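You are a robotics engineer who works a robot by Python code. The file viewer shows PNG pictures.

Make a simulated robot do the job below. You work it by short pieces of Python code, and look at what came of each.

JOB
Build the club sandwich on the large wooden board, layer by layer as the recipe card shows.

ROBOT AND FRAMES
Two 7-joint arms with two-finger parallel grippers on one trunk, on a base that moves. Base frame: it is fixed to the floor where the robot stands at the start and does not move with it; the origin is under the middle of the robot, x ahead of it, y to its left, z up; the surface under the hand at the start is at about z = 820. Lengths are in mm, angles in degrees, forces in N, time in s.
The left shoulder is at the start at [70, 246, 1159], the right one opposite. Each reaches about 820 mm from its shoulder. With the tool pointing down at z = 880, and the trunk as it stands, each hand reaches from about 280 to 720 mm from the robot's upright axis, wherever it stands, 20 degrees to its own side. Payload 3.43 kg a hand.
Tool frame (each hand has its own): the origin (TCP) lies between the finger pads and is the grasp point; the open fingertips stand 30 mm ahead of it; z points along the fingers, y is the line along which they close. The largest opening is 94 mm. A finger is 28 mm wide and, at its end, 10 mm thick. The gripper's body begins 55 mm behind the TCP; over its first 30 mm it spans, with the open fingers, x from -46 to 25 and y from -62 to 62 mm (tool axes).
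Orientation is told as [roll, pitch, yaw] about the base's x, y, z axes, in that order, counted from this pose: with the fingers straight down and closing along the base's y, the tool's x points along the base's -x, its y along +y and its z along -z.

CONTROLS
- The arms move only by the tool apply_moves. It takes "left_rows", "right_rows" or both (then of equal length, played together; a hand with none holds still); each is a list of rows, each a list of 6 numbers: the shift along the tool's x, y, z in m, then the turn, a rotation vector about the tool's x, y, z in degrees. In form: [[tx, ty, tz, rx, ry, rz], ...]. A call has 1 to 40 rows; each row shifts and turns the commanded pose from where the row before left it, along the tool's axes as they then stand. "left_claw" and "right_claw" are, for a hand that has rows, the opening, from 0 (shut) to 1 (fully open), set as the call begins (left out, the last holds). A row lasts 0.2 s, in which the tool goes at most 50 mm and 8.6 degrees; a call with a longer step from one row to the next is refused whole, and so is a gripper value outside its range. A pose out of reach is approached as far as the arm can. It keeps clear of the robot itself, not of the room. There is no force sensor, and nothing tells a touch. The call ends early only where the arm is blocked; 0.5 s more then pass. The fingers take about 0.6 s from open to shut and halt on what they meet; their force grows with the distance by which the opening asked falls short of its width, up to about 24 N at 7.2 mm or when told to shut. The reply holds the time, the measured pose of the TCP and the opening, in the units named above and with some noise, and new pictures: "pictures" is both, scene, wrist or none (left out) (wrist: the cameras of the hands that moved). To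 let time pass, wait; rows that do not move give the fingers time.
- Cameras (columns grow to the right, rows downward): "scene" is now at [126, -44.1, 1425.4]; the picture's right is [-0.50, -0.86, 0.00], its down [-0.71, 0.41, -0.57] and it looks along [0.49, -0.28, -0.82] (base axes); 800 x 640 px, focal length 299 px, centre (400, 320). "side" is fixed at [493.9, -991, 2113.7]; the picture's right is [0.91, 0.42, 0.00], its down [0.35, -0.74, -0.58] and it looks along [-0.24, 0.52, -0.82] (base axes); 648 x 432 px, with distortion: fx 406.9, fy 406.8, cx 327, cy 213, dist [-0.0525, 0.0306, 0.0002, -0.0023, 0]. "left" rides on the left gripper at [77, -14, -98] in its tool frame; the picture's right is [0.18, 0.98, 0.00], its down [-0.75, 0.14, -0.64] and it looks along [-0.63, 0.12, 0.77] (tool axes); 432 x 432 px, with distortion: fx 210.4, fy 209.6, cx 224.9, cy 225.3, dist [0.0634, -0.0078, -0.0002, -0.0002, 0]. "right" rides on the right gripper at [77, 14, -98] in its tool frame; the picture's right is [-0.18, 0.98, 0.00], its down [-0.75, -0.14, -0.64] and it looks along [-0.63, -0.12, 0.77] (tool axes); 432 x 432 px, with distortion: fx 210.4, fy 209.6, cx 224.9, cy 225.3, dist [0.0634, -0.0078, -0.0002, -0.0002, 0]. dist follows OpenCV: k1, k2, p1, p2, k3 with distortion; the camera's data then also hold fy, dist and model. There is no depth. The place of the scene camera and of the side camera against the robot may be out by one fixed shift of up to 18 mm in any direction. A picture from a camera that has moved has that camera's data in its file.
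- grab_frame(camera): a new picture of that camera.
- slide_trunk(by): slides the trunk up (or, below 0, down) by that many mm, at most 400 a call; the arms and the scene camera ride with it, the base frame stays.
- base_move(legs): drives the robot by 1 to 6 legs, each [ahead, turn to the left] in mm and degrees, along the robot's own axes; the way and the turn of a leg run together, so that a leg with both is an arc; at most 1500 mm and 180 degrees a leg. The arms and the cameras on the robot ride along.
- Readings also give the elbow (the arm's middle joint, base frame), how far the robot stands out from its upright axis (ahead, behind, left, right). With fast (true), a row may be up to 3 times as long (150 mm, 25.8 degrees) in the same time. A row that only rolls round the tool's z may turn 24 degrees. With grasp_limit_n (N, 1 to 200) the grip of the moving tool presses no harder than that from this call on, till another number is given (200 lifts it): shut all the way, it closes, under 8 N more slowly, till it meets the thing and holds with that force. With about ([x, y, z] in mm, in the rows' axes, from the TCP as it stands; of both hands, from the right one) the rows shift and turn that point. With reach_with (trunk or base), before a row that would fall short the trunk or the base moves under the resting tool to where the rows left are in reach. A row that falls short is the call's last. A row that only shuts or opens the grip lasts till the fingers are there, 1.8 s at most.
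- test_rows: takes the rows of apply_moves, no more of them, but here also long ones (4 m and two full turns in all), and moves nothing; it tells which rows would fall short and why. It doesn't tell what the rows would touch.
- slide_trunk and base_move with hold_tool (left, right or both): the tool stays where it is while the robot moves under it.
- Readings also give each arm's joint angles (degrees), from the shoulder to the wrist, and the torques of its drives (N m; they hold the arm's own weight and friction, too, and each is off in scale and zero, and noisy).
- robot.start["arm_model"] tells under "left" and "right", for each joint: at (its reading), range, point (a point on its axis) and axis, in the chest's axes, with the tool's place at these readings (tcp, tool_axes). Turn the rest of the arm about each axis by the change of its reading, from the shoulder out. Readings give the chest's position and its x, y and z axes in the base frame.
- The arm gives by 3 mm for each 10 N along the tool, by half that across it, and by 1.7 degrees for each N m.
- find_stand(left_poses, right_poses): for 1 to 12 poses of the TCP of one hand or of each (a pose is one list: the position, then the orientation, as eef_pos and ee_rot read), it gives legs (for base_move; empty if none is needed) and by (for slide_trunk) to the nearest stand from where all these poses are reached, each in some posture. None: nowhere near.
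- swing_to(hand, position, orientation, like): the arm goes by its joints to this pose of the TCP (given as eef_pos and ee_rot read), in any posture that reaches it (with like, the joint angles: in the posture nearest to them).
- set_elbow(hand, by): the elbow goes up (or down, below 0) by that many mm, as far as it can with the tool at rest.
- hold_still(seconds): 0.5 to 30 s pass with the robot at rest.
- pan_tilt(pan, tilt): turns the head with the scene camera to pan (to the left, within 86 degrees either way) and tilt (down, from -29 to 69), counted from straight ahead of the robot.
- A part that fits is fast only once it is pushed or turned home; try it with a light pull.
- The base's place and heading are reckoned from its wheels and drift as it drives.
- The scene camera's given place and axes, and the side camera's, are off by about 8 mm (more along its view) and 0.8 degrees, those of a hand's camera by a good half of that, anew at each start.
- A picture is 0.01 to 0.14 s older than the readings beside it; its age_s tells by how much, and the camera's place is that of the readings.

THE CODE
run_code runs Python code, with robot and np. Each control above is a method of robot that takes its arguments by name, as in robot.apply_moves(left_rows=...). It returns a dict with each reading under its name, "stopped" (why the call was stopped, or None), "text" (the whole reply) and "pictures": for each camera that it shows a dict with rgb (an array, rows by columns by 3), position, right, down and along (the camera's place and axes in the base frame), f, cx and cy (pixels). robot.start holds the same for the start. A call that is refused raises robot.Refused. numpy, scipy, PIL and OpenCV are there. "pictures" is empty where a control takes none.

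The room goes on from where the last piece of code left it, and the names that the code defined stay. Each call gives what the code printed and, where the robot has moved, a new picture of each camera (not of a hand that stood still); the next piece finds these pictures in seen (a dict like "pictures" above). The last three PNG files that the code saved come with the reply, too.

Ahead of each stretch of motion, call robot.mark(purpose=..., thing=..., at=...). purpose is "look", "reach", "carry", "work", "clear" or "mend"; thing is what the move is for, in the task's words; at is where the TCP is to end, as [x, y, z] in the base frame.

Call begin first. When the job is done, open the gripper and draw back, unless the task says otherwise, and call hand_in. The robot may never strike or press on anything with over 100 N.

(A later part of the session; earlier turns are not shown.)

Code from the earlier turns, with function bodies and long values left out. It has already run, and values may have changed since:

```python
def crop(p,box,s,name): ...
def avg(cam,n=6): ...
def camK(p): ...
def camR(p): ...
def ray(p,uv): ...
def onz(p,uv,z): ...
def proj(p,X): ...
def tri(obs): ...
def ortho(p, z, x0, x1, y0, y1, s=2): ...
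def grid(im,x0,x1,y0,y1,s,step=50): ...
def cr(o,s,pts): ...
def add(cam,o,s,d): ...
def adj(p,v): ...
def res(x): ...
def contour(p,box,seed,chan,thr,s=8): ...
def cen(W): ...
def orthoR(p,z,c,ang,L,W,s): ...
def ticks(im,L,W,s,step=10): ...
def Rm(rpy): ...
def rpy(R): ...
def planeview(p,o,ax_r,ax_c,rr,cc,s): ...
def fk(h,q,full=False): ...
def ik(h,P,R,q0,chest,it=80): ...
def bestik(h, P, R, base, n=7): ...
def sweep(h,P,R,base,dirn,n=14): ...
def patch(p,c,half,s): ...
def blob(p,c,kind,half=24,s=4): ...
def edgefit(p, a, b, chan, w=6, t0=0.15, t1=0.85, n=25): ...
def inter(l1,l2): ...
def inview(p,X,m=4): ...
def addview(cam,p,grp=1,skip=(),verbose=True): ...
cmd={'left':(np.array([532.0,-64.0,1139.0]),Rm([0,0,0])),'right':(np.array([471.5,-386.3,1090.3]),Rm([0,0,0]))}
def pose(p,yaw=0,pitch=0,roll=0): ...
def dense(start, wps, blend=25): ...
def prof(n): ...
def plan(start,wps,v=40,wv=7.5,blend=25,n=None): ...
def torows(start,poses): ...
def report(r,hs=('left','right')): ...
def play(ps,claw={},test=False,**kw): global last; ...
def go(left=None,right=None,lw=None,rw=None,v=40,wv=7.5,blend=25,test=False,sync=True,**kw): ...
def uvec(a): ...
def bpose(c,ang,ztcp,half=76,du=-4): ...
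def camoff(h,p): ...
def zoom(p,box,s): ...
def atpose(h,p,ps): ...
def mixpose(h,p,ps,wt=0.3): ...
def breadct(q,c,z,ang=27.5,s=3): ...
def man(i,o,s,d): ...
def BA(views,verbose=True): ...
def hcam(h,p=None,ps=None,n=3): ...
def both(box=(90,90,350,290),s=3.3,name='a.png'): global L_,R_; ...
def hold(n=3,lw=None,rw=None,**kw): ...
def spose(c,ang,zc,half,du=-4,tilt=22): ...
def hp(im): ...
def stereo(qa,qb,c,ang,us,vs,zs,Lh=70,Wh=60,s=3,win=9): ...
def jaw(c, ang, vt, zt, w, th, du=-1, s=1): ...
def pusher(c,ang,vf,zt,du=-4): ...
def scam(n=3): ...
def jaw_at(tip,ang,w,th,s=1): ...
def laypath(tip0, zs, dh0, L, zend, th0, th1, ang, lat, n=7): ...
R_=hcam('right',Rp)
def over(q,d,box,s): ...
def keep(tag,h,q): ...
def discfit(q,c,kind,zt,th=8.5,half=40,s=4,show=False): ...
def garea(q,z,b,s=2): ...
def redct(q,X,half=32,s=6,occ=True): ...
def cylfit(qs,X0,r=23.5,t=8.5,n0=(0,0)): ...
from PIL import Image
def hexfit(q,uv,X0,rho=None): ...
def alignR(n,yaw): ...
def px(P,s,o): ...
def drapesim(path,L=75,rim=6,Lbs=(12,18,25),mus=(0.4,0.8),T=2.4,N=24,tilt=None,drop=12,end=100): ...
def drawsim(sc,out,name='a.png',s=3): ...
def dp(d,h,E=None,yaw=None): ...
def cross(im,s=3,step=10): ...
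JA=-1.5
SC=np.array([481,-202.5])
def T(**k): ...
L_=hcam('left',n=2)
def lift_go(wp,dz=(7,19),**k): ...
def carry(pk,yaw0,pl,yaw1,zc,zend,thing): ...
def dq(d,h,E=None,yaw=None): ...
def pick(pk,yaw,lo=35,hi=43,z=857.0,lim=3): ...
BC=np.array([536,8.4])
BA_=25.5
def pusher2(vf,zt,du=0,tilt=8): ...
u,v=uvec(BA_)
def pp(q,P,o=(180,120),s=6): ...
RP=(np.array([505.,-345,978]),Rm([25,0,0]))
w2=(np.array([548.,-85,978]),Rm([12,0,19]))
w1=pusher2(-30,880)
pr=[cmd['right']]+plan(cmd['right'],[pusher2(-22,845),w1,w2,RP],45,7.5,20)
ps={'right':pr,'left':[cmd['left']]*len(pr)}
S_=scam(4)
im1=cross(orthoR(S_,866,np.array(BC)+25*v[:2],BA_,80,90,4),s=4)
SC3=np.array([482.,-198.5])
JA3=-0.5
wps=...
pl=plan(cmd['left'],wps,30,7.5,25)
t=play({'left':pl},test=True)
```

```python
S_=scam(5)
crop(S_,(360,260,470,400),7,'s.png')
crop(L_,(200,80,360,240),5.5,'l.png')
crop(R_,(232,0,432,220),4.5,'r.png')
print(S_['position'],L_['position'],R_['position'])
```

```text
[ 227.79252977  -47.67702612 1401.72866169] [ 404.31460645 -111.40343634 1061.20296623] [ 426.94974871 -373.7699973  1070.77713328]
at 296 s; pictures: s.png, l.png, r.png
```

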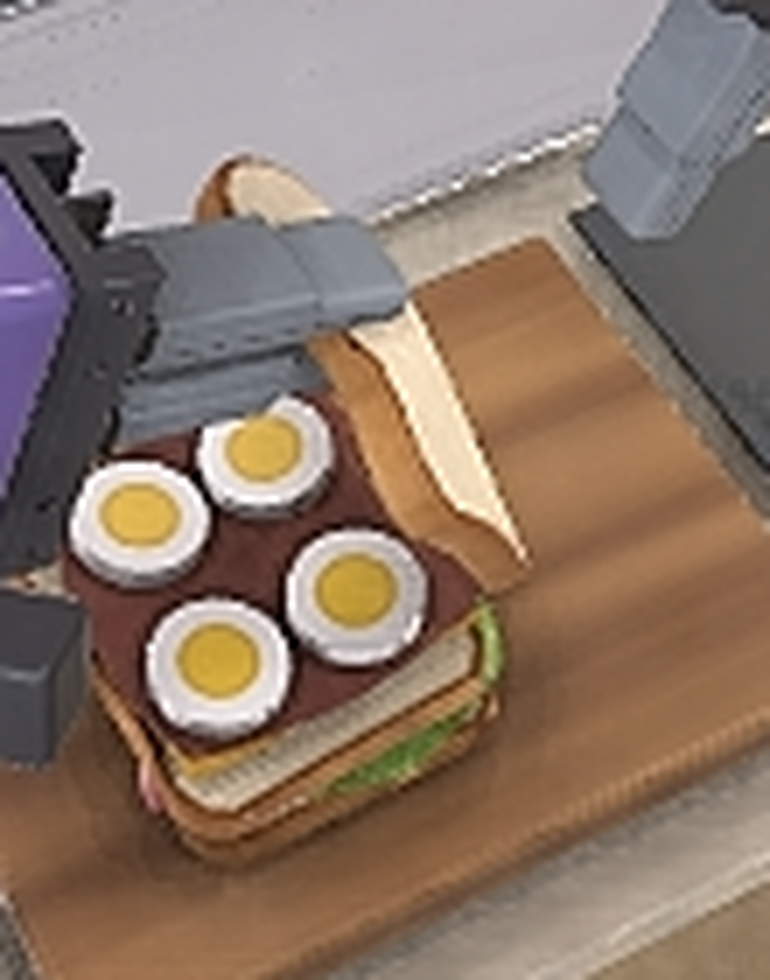

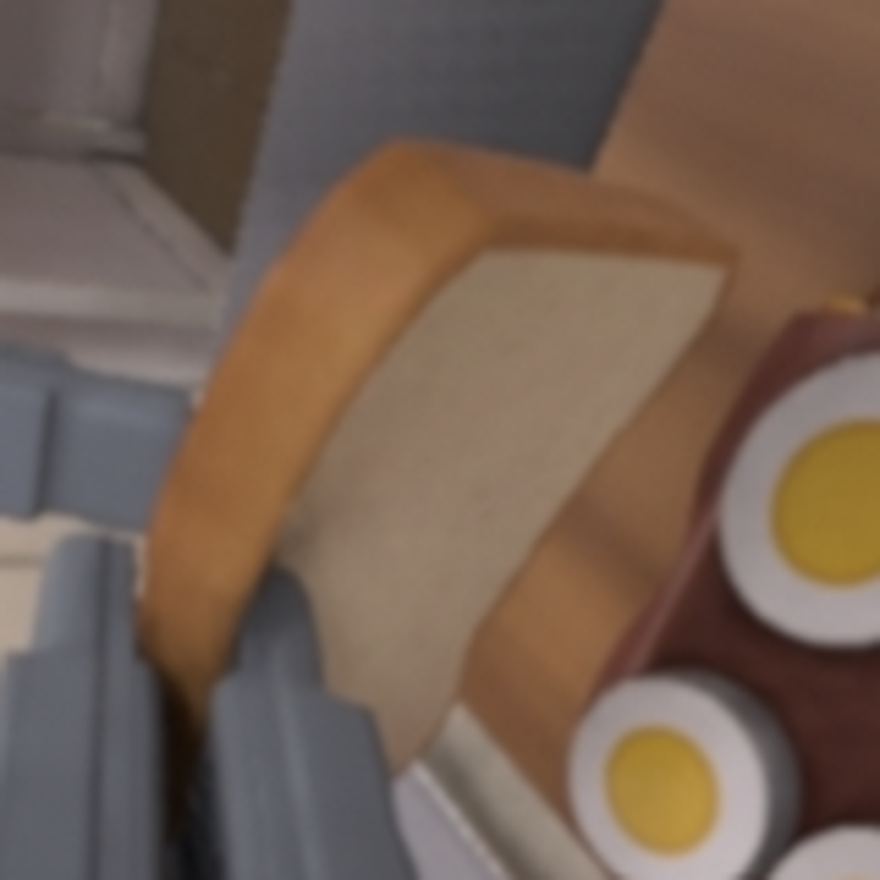

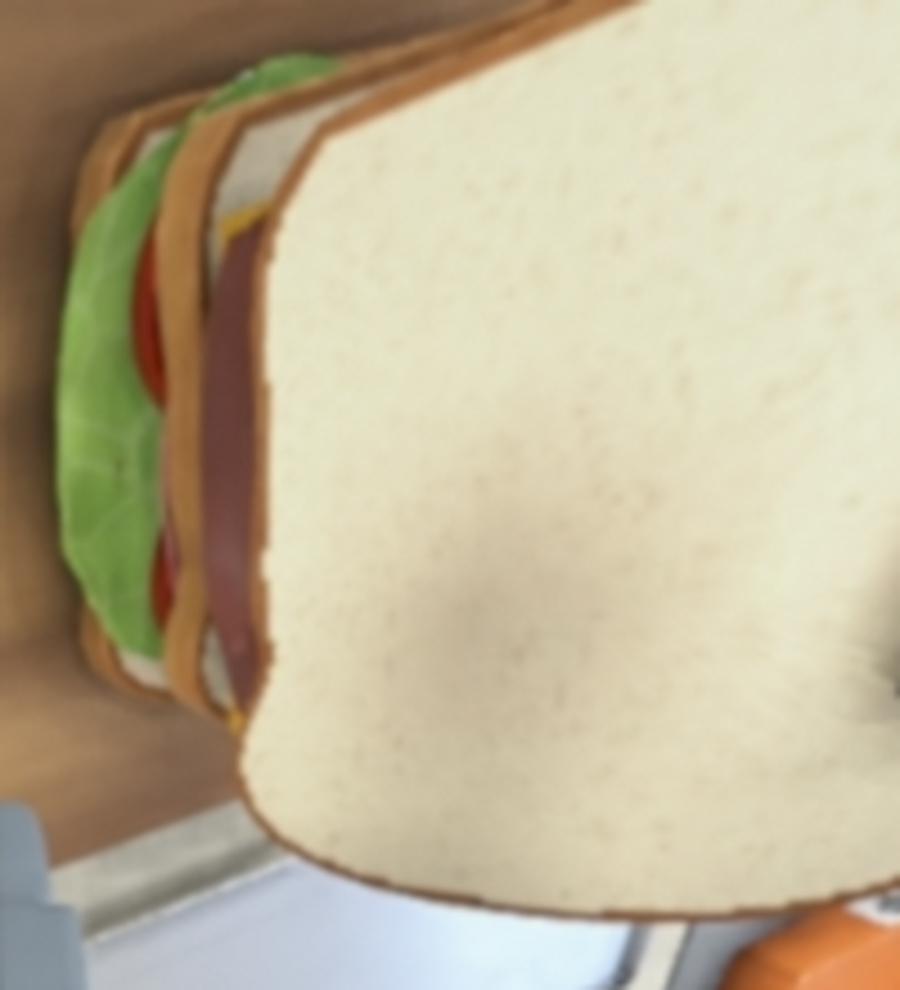

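```python
sS=lambda P:px(P,7,(360,260)); sL=lambda P:px(P,5.5,(200,80)); sR=lambda P:px(P,4.5,(232,0))
print('top near corner R+S',tri([(R_,sR((320,128))),(S_,sS((528,562)))]).round(1))
print('top near corner R+L',tri([(R_,sR((320,128))),(L_,sL((690,210)))]).round(1))
print('bottom near corner L+S',tri([(L_,sL((738,250))),(S_,sS((497,598)))]).round(1))
def atx(q,uv,x):
    d=ray(q,uv)[0]; return q['position']+d*(x-q['position'][0])/d[0]
def aty(q,uv,y):
    d=ray(q,uv)[0]; return q['position']+d*(y-q['position'][1])/d[1]
for y in (-262,-266,-270):
    print('R top edge y',y,[aty(R_,sR(P),y).round(1).tolist() for P in [(320,128),(265,230),(262,400),(264,560),(268,665),(242,770),(330,870)]])
for y in (-250,-254,-258):
    print('L bottom edge y',y,[aty(L_,sL(P),y).round(1).tolist() for P in [(738,250),(715,325),(620,435),(540,540),(472,640),(455,720)]])
print('tip',cmd['left'][0]+cmd['left'][1]@[0,5,30.])
```

```text
top near corner R+S [ 431.1 -253.5  926.8]
top near corner R+L [ 430.1 -250.7  922.4]
bottom near corner L+S [ 433.1 -244.6  916.4]
R top edge y -262 [[429.3, -262.0, 935.9], [438.2, -262.0, 925.6], [458.2, -262.0, 925.8], [481.1, -262.0, 927.2], [498.7, -262.0, 928.9], [522.0, -262.0, 921.5], [533.5, -262.0, 948.2]]
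R top edge y -266 [[429.2, -266.0, 940.7], [437.8, -266.0, 930.8], [457.1, -266.0, 931.0], [479.2, -266.0, 932.3], [496.1, -266.0, 934.0], [518.6, -266.0, 926.8], [529.7, -266.0, 952.6]]
R top edge y -270 [[429.1, -270.0, 945.6], [437.4, -270.0, 935.9], [456.0, -270.0, 936.2], [477.2, -270.0, 937.5], [493.6, -270.0, 939.1], [515.2, -270.0, 932.2], [525.8, -270.0, 956.9]]
L bottom edge y -250 [[434.8, -250.0, 911.3], [445.1, -250.0, 908.6], [462.2, -250.0, 916.6], [480.4, -250.0, 922.9], [499.8, -250.0, 927.9], [517.7, -250.0, 923.8]]
L bottom edge y -254 [[435.7, -254.0, 907.0], [446.2, -254.0, 904.2], [463.9, -254.0, 912.4], [482.6, -254.0, 918.9], [502.6, -254.0, 924.0], [520.9, -254.0, 919.8]]
L bottom edge y -258 [[436.6, -258.0, 902.6], [447.4, -258.0, 899.8], [465.6, -258.0, 908.2], [484.8, -258.0, 914.9], [505.3, -258.0, 920.2], [524.2, -258.0, 915.8]]
tip [ 482.75561893 -226.50766038  995.        ]
at 296 s; pictures: none, as the robot has not moved
```

```python
tip0=np.array([480.,-224.5,974.5]); zs=902.5
pl=[jaw_at((481.7,-226,988),JA3,10,20),jaw_at((480.4,-225,978),JA3,10,20)]+laypath(tip0,zs,21,75,941,20,22,JA3,JA3,n=6)
print([np.round(p_+R_m@[0,5,30.],1).tolist() for p_,R_m in pl])
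t=play({'left':pl},test=True)
assert 'every row' in t
robot.mark(purpose='carry',thing='top bread slice',at=[float(x) for x in pl[-1][0]])
play({'left':pl})
both((120,0,432,260),2.6)
S_=scam(4); crop(S_,(350,280,460,400),7,'s.png')
```

```text
[[481.7, -226.0, 988.0], [480.4, -225.0, 978.0], [480.0, -219.1, 969.9], [480.1, -209.3, 965.8], [480.2, -199.1, 959.6], [480.3, -190.0, 951.8], [480.4, -184.0, 945.0], [480.4, -181.1, 941.0]]
8 rows: every row is in reach
left [481.7, -156.8, 957.5] [-68.1, 0.1, -0.4] w 10.0 err [ 1.1 -1.6  0.6] [-0.1  0.1  0.1] q [93, 22, 66, 113, -25, 2, 18] tau [10.71, -0.05, 11.25, 0.13, 0.09, 0.27, 0.13]
t 297.9 stopped None chest [112.9, 1.2, 1154.2]
at 298 s; pictures: scene, left, side, a.png, s.png
```

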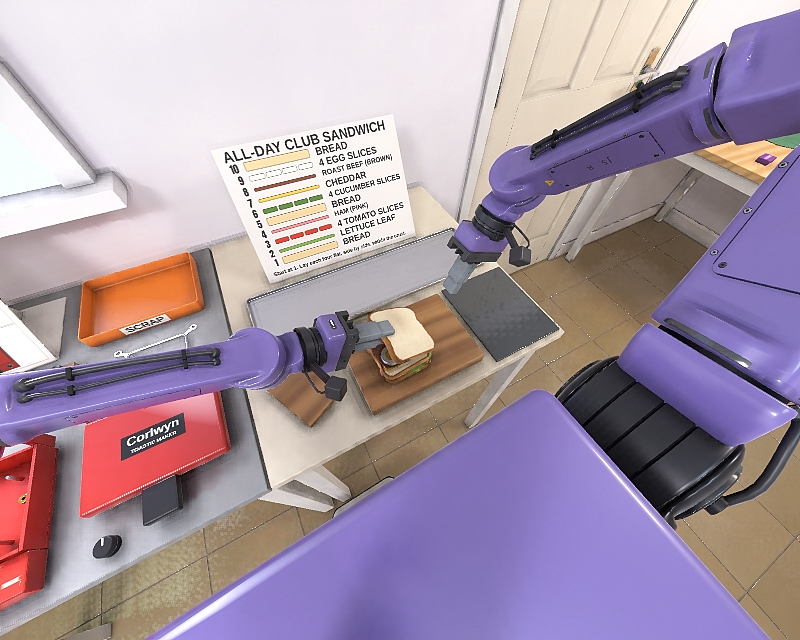

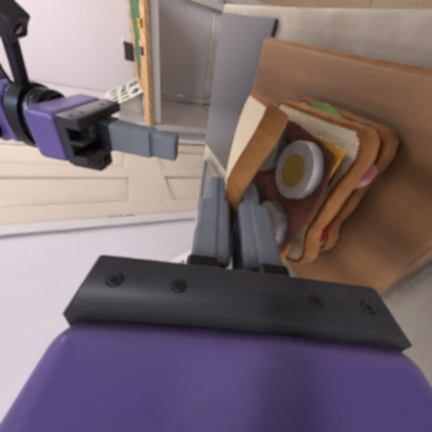

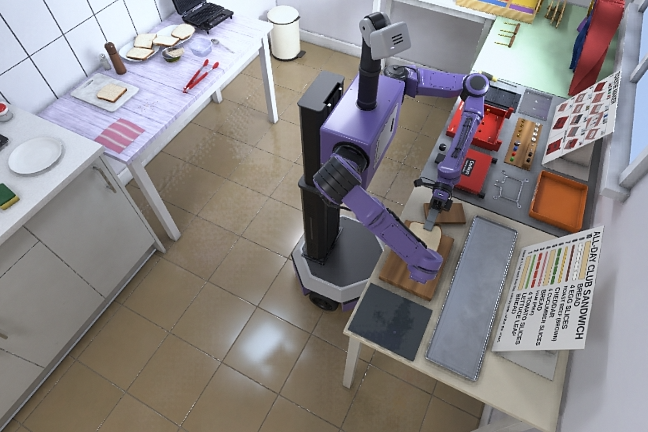

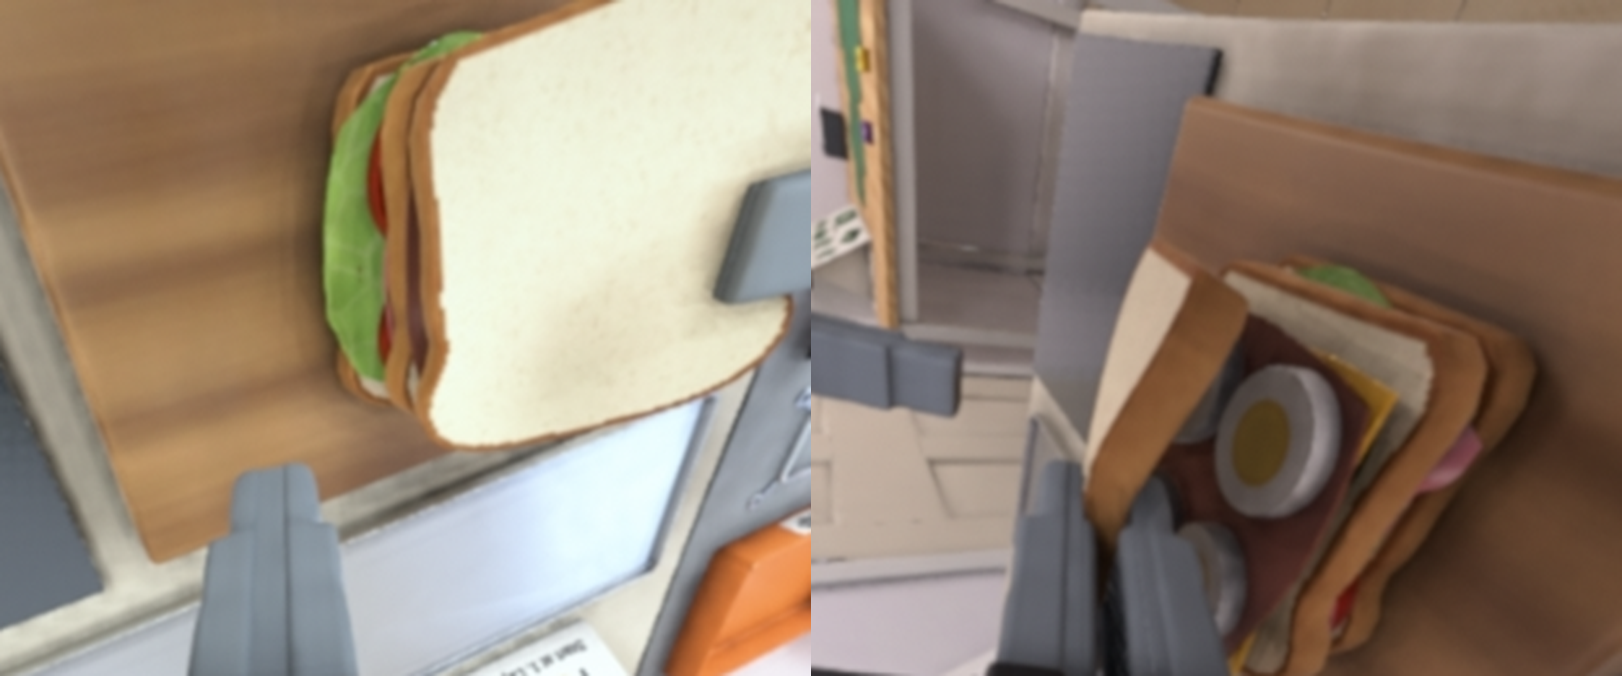

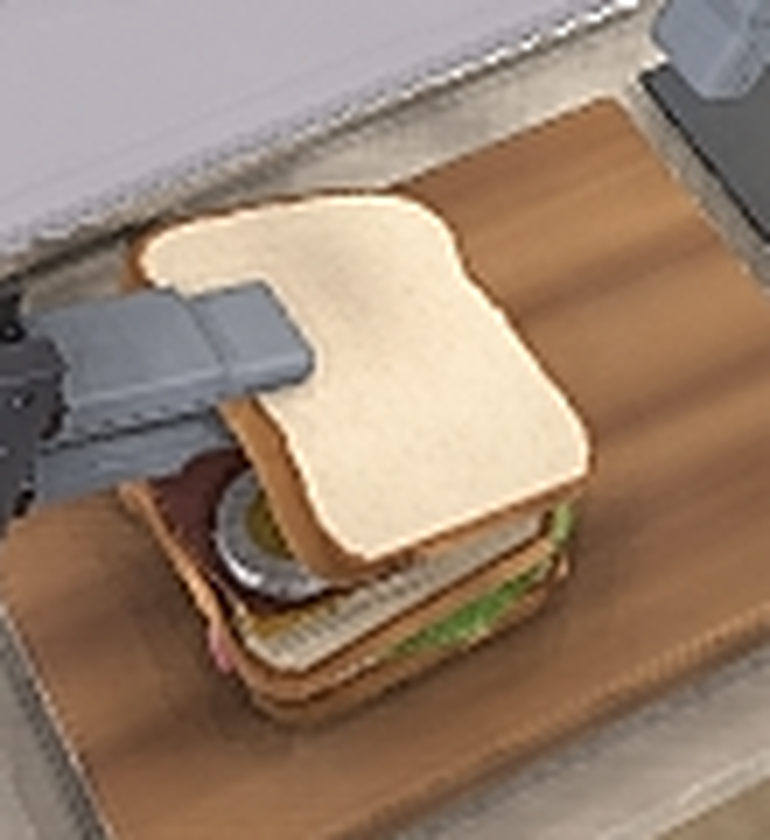

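```python
b4=(400,560,-285,-125)
ims=[grid(ortho(q,z,*b4,s=3),*b4,3,step=20) for q,z in ((R_,916),(S_,916),(R_,886))]
Image.fromarray(np.hstack(ims)).save('a.png')
```

```text
at 298 s; pictures: a.png
```

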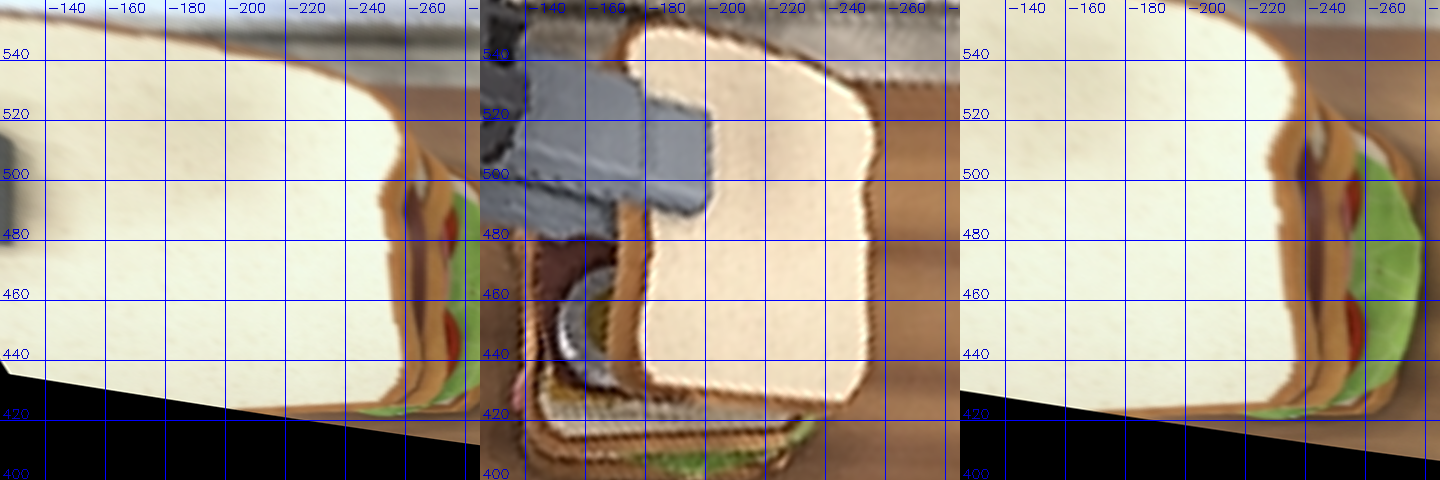

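```python
tipF=np.array([480.4,-173.3,922.5])
pl=[jaw_at((480.4,-178.2,936),JA3,10,22.5),jaw_at((480.4,-175,928),JA3,10,23.4),jaw_at(tipF,JA3,10,24)]
t=play({'left':pl},test=True)
assert 'every row' in t
robot.mark(purpose='carry',thing='top bread slice',at=[float(x) for x in pl[-1][0]])
play({'left':pl})
both((120,0,432,260),2.6)
S_=scam(4)
ims=[grid(ortho(q,z,*b4,s=3),*b4,3,step=20) for q,z in ((R_,920),(S_,920))]
Image.fromarray(np.hstack(ims)).save('s.png')
```

```text
3 rows: every row is in reach
left [481.6, -149.5, 939.1] [-66.0, -0.2, -0.4] w 10.0 err [ 1.  -1.6 -0.2] [-0.  -0.2  0.1] q [94, 22, 64, 113, -25, 2, 18] tau [11.11, -0.61, 10.64, 0.36, 0.08, 0.37, 0.07]
t 298.8 stopped None chest [112.8, 1.1, 1154.2]
at 299 s; pictures: scene, left, side, a.png, s.png
```

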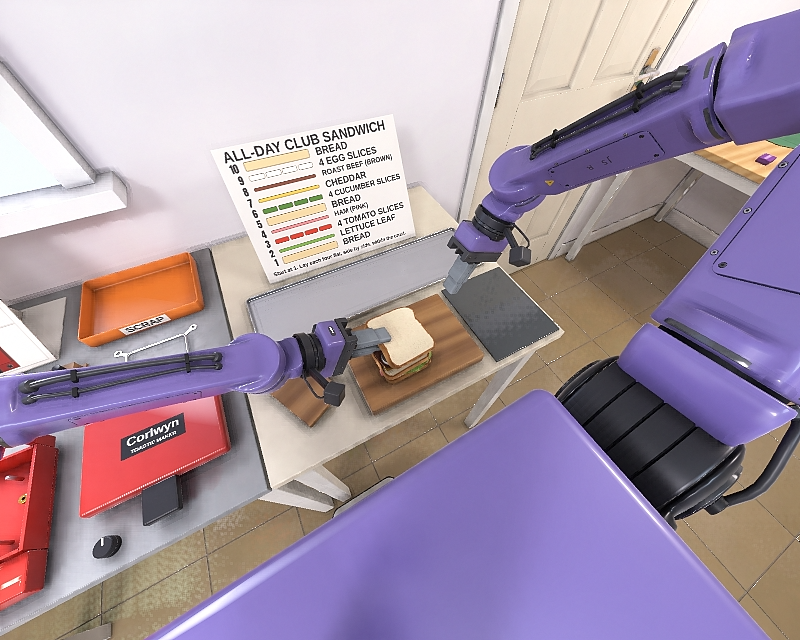

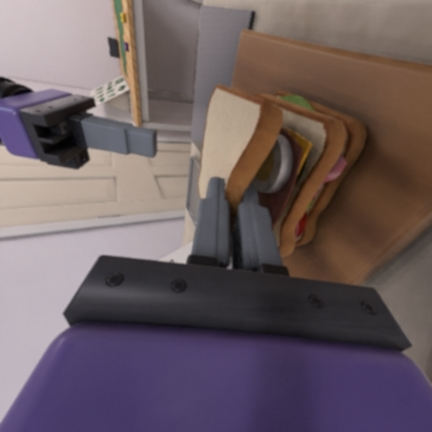

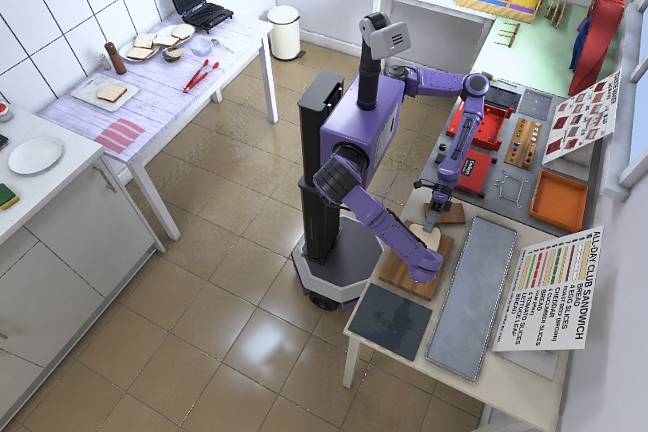

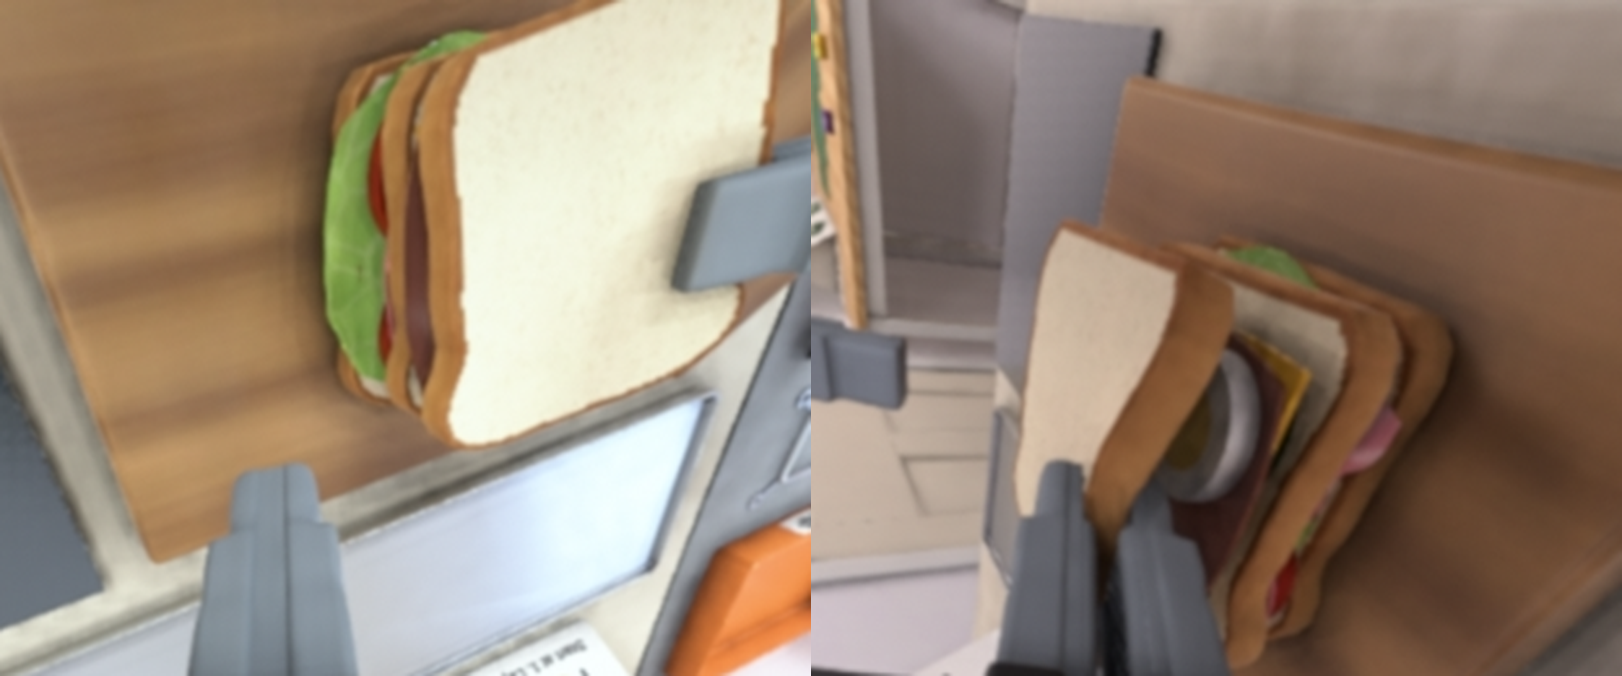

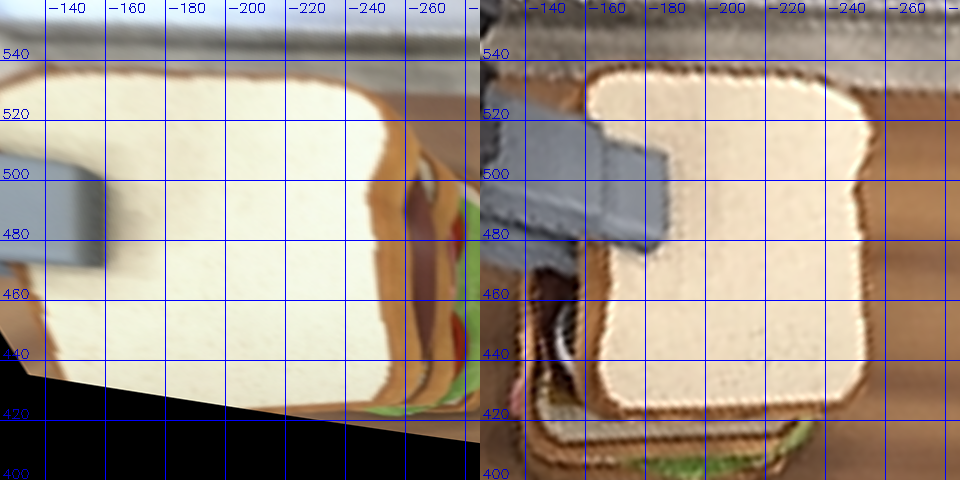

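```python
u3,v3=uvec(JA3)
wo=jaw_at(tipF,JA3,20,24)
w1=jaw_at(tipF+34*v3,JA3,24,35)
pl=plan(wo,[w1],11,7.5,25)
LP=jaw_at((490,-40,985),8,24,40)
pl2=plan(w1,[jaw_at(tipF+60*v3+[0,0,14],JA3,24,36),LP],35,7.5,20)
t=play({'left':[wo]+pl+pl2},test=True)
assert 'every row' in t
robot.mark(purpose='clear',thing='top bread slice',at=[float(x) for x in LP[0]])
play({'left':[wo]},{'left':20},grasp_limit_n=200)
play({'left':pl},{'left':24})
both((120,0,432,260),2.6)
```

```text
10 rows: every row is in reach
left [481.2, -150.7, 944.0] [-65.9, -0.1, -0.4] w 20.2 err [ 0.6 -0.7  0.2] [ 0.1 -0.1  0.1] q [94, 21, 63, 113, -24, 2, 18] tau [10.19, -0.14, 10.87, 0.17, -0.13, 0.36, 0.04]
t 299.6 stopped None chest [112.8, 1.2, 1154.1]
left [481.9, -121.9, 951.4] [-55.2, 0.1, -0.3] w 24.0 err [ 1.  -0.3  1.9] [-0.2  0.1  0.2] q [112, 18, 54, 117, -17, 0, 25] tau [10.84, 1.96, 9.13, -1.78, -0.01, 0.46, 0.01]
t 301.0 stopped None chest [112.9, 1.1, 1154.1]
at 303 s; pictures: scene, left, side, a.png
```

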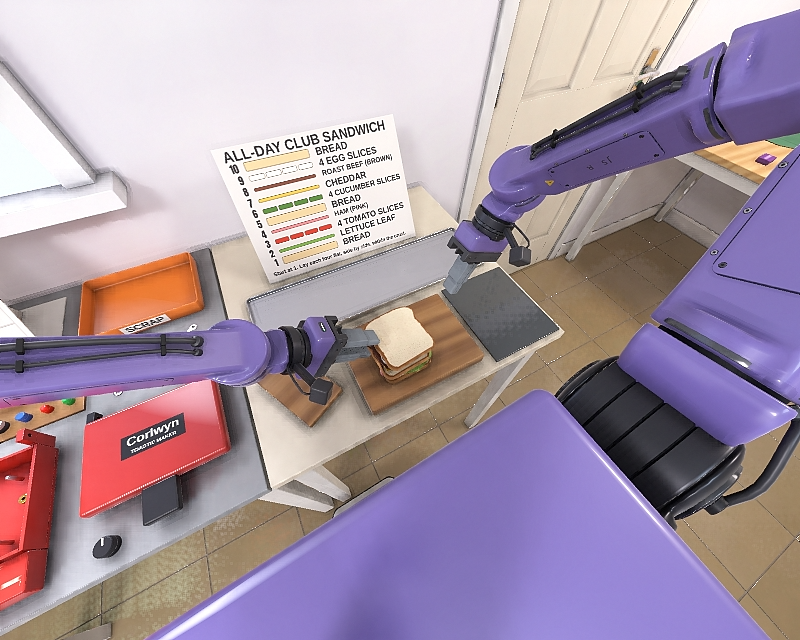

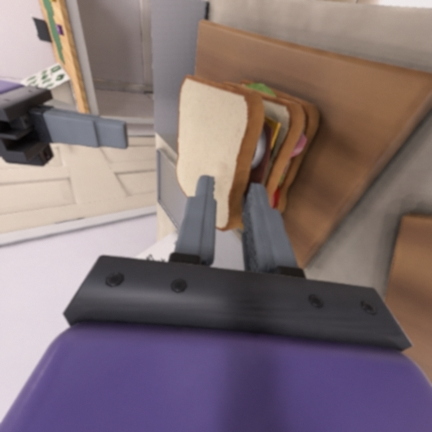

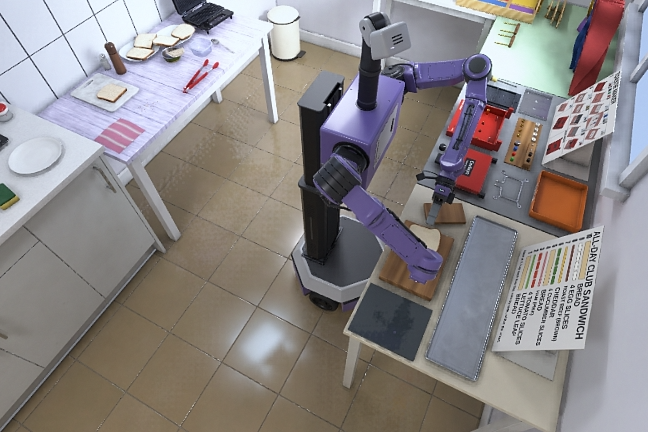

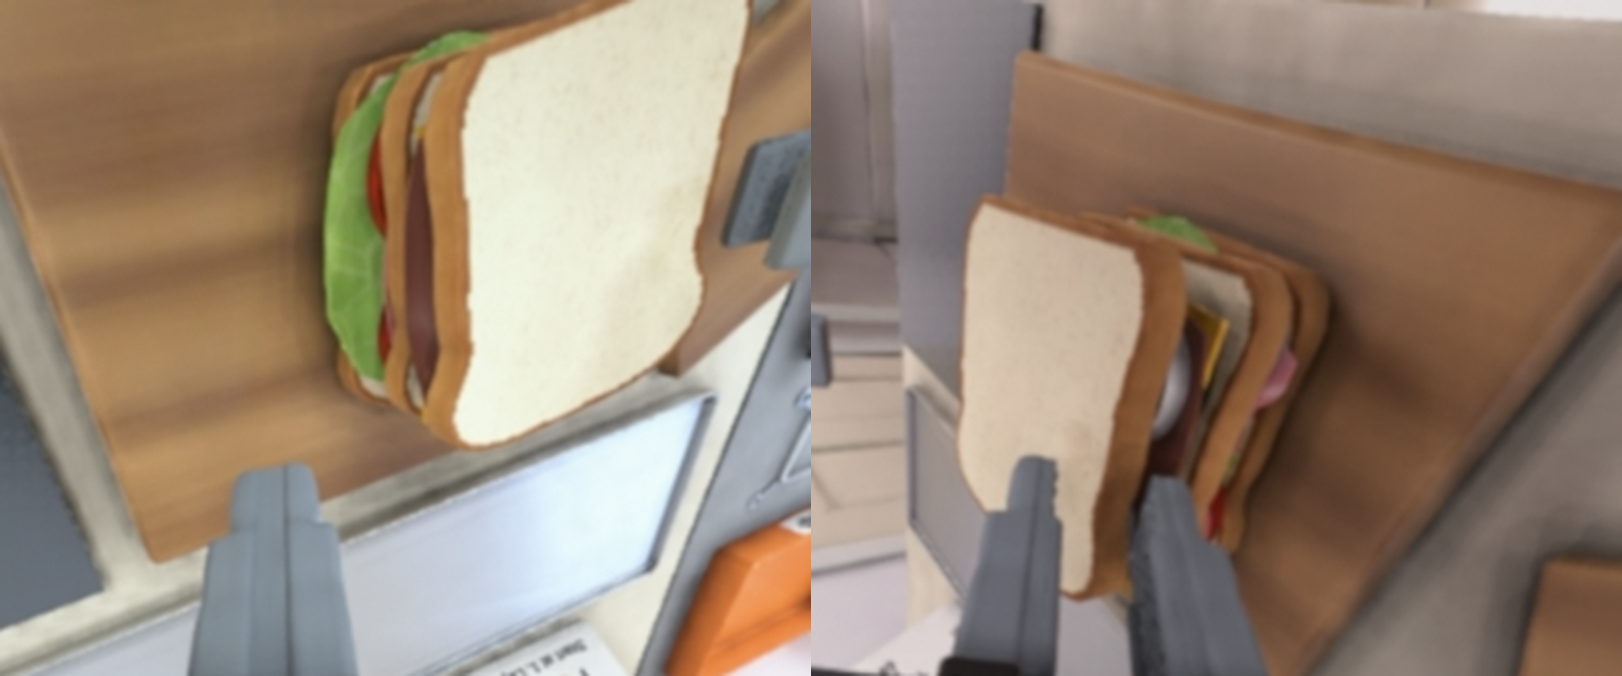

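```python
S_=scam(6)
ims=[grid(ortho(q,z,*b4,s=3),*b4,3,step=20) for q,z in ((R_,920),(S_,920),(L_,920))]
Image.fromarray(np.hstack(ims)).save('a.png')
crop(S_,(345,285,455,400),8,'s.png')
crop(L_,(165,60,335,245),5.5,'l.png')
```

```text
at 305 s; pictures: a.png, s.png, l.png
```

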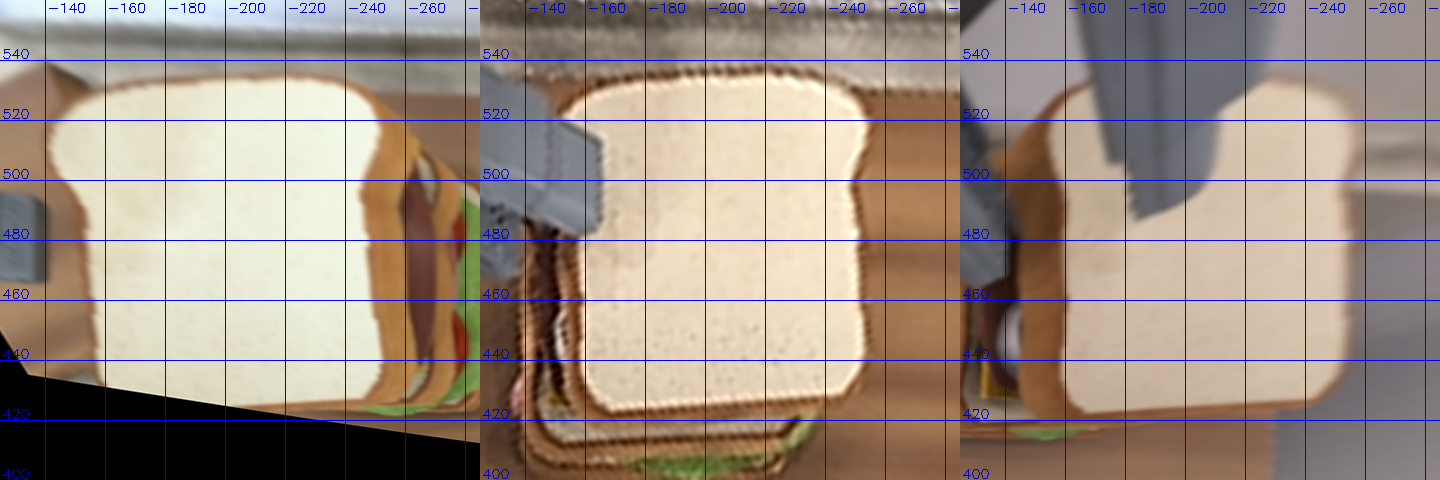

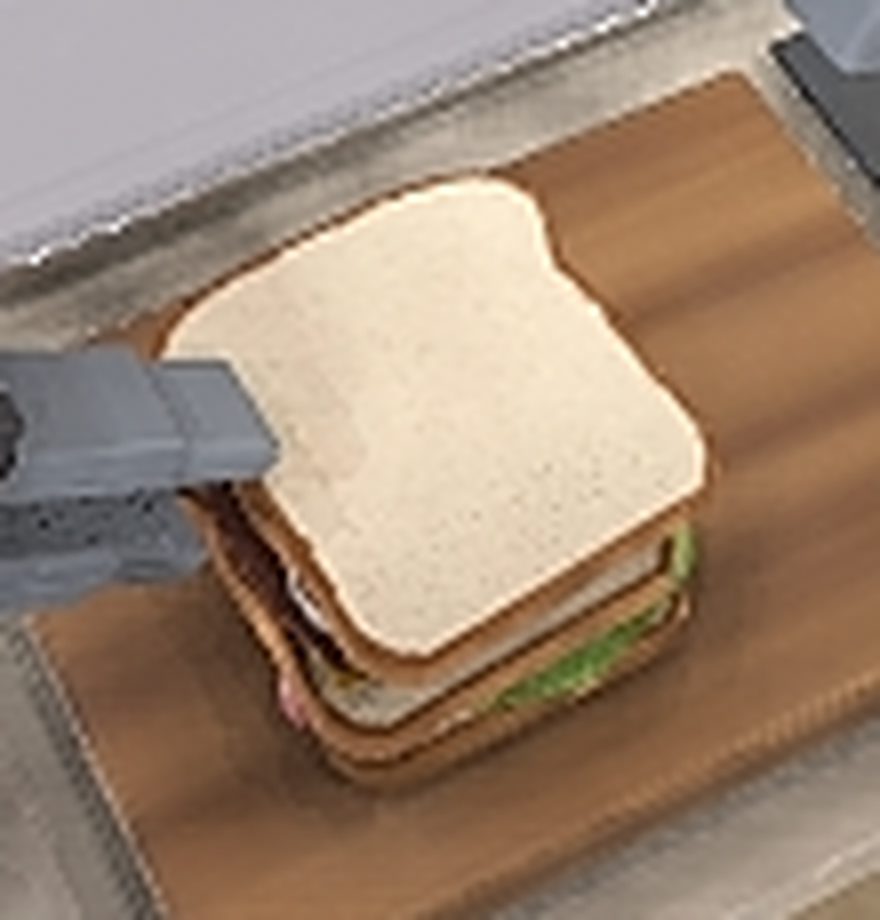

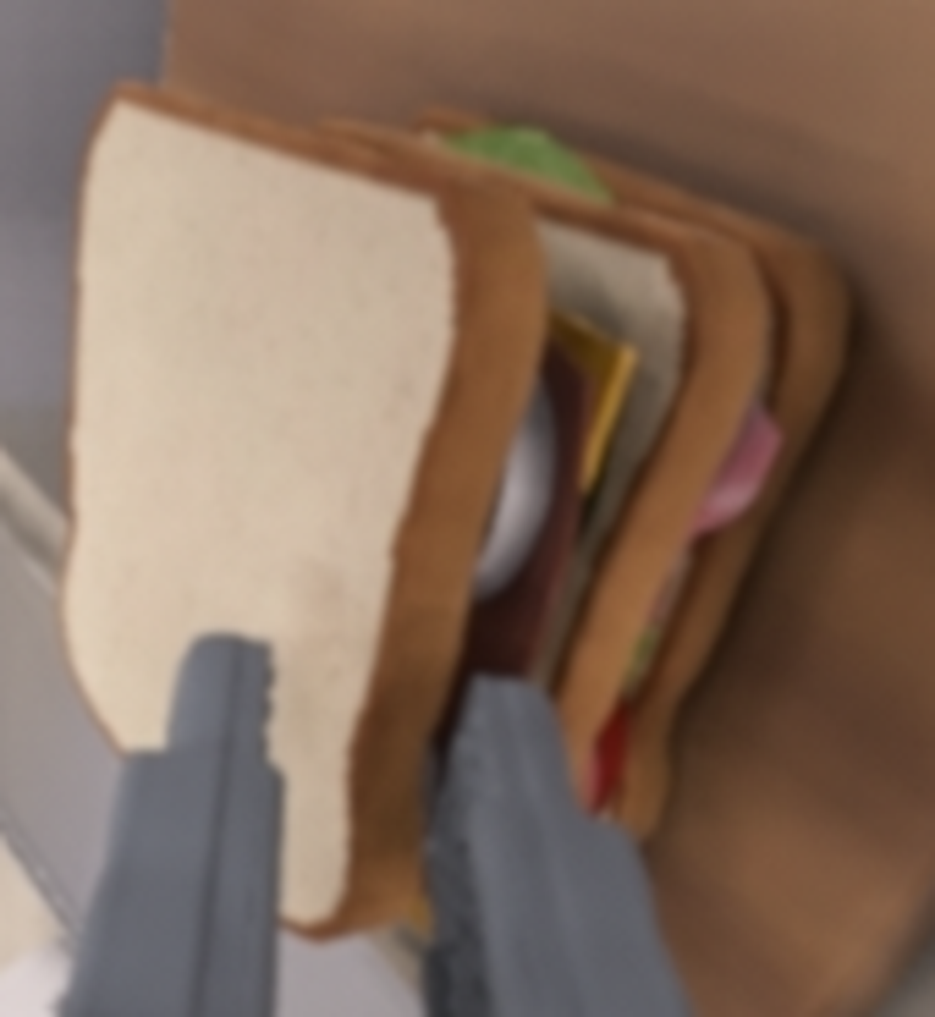

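```python
LP=jaw_at((490,0,1000),8,24,40)
RQ=(np.array([500.,-420,1030]),Rm([25,0,0]))
wl=[jaw_at(tipF+60*v3+[0,0,14],JA3,24,36),LP]
t=go(left=wl,right=[RQ],v=35,blend=20,test=True)
assert 'every row' in t
robot.mark(purpose='clear',thing='club sandwich',at=[float(x) for x in LP[0]])
go(left=wl,right=[RQ],lw=94,rw=94,v=35,blend=20)
S_=scam(6); crop(S_,(330,275,500,425),6,'s.png')
L_=hcam('left'); R_=hcam('right')
crop(L_,(150,40,350,240),4.5,'l.png'); crop(R_,(200,20,400,220),4.5,'r.png')
```

```text
6 rows: every row is in reach
left [488.6, 14.1, 1029.6] [-50.2, 0.0, 7.8] w 94.1 err [ 0.7 -1.   1.1] [-0.2 -0.  -0.2] q [143, 40, 38, 135, -11, -13, 32] tau [8.47, -1.9, 7.04, -4.24, 0.2, 0.38, 0.08]
right [500.4, -421.4, 1030.7] [25.1, 0.2, -0.2] w 93.8 err [ 0.4 -1.4  0.7] [ 0.1  0.2 -0.2] q [170, 26, -31, 109, 25, -73, -17] tau [8.43, -9.27, 3.16, -6.19, 0.36, -0.12, 0.14]
t 306.9 stopped None chest [112.6, 1.3, 1154.3]
at 307 s; pictures: scene, right, left, side, s.png, l.png, r.png
```

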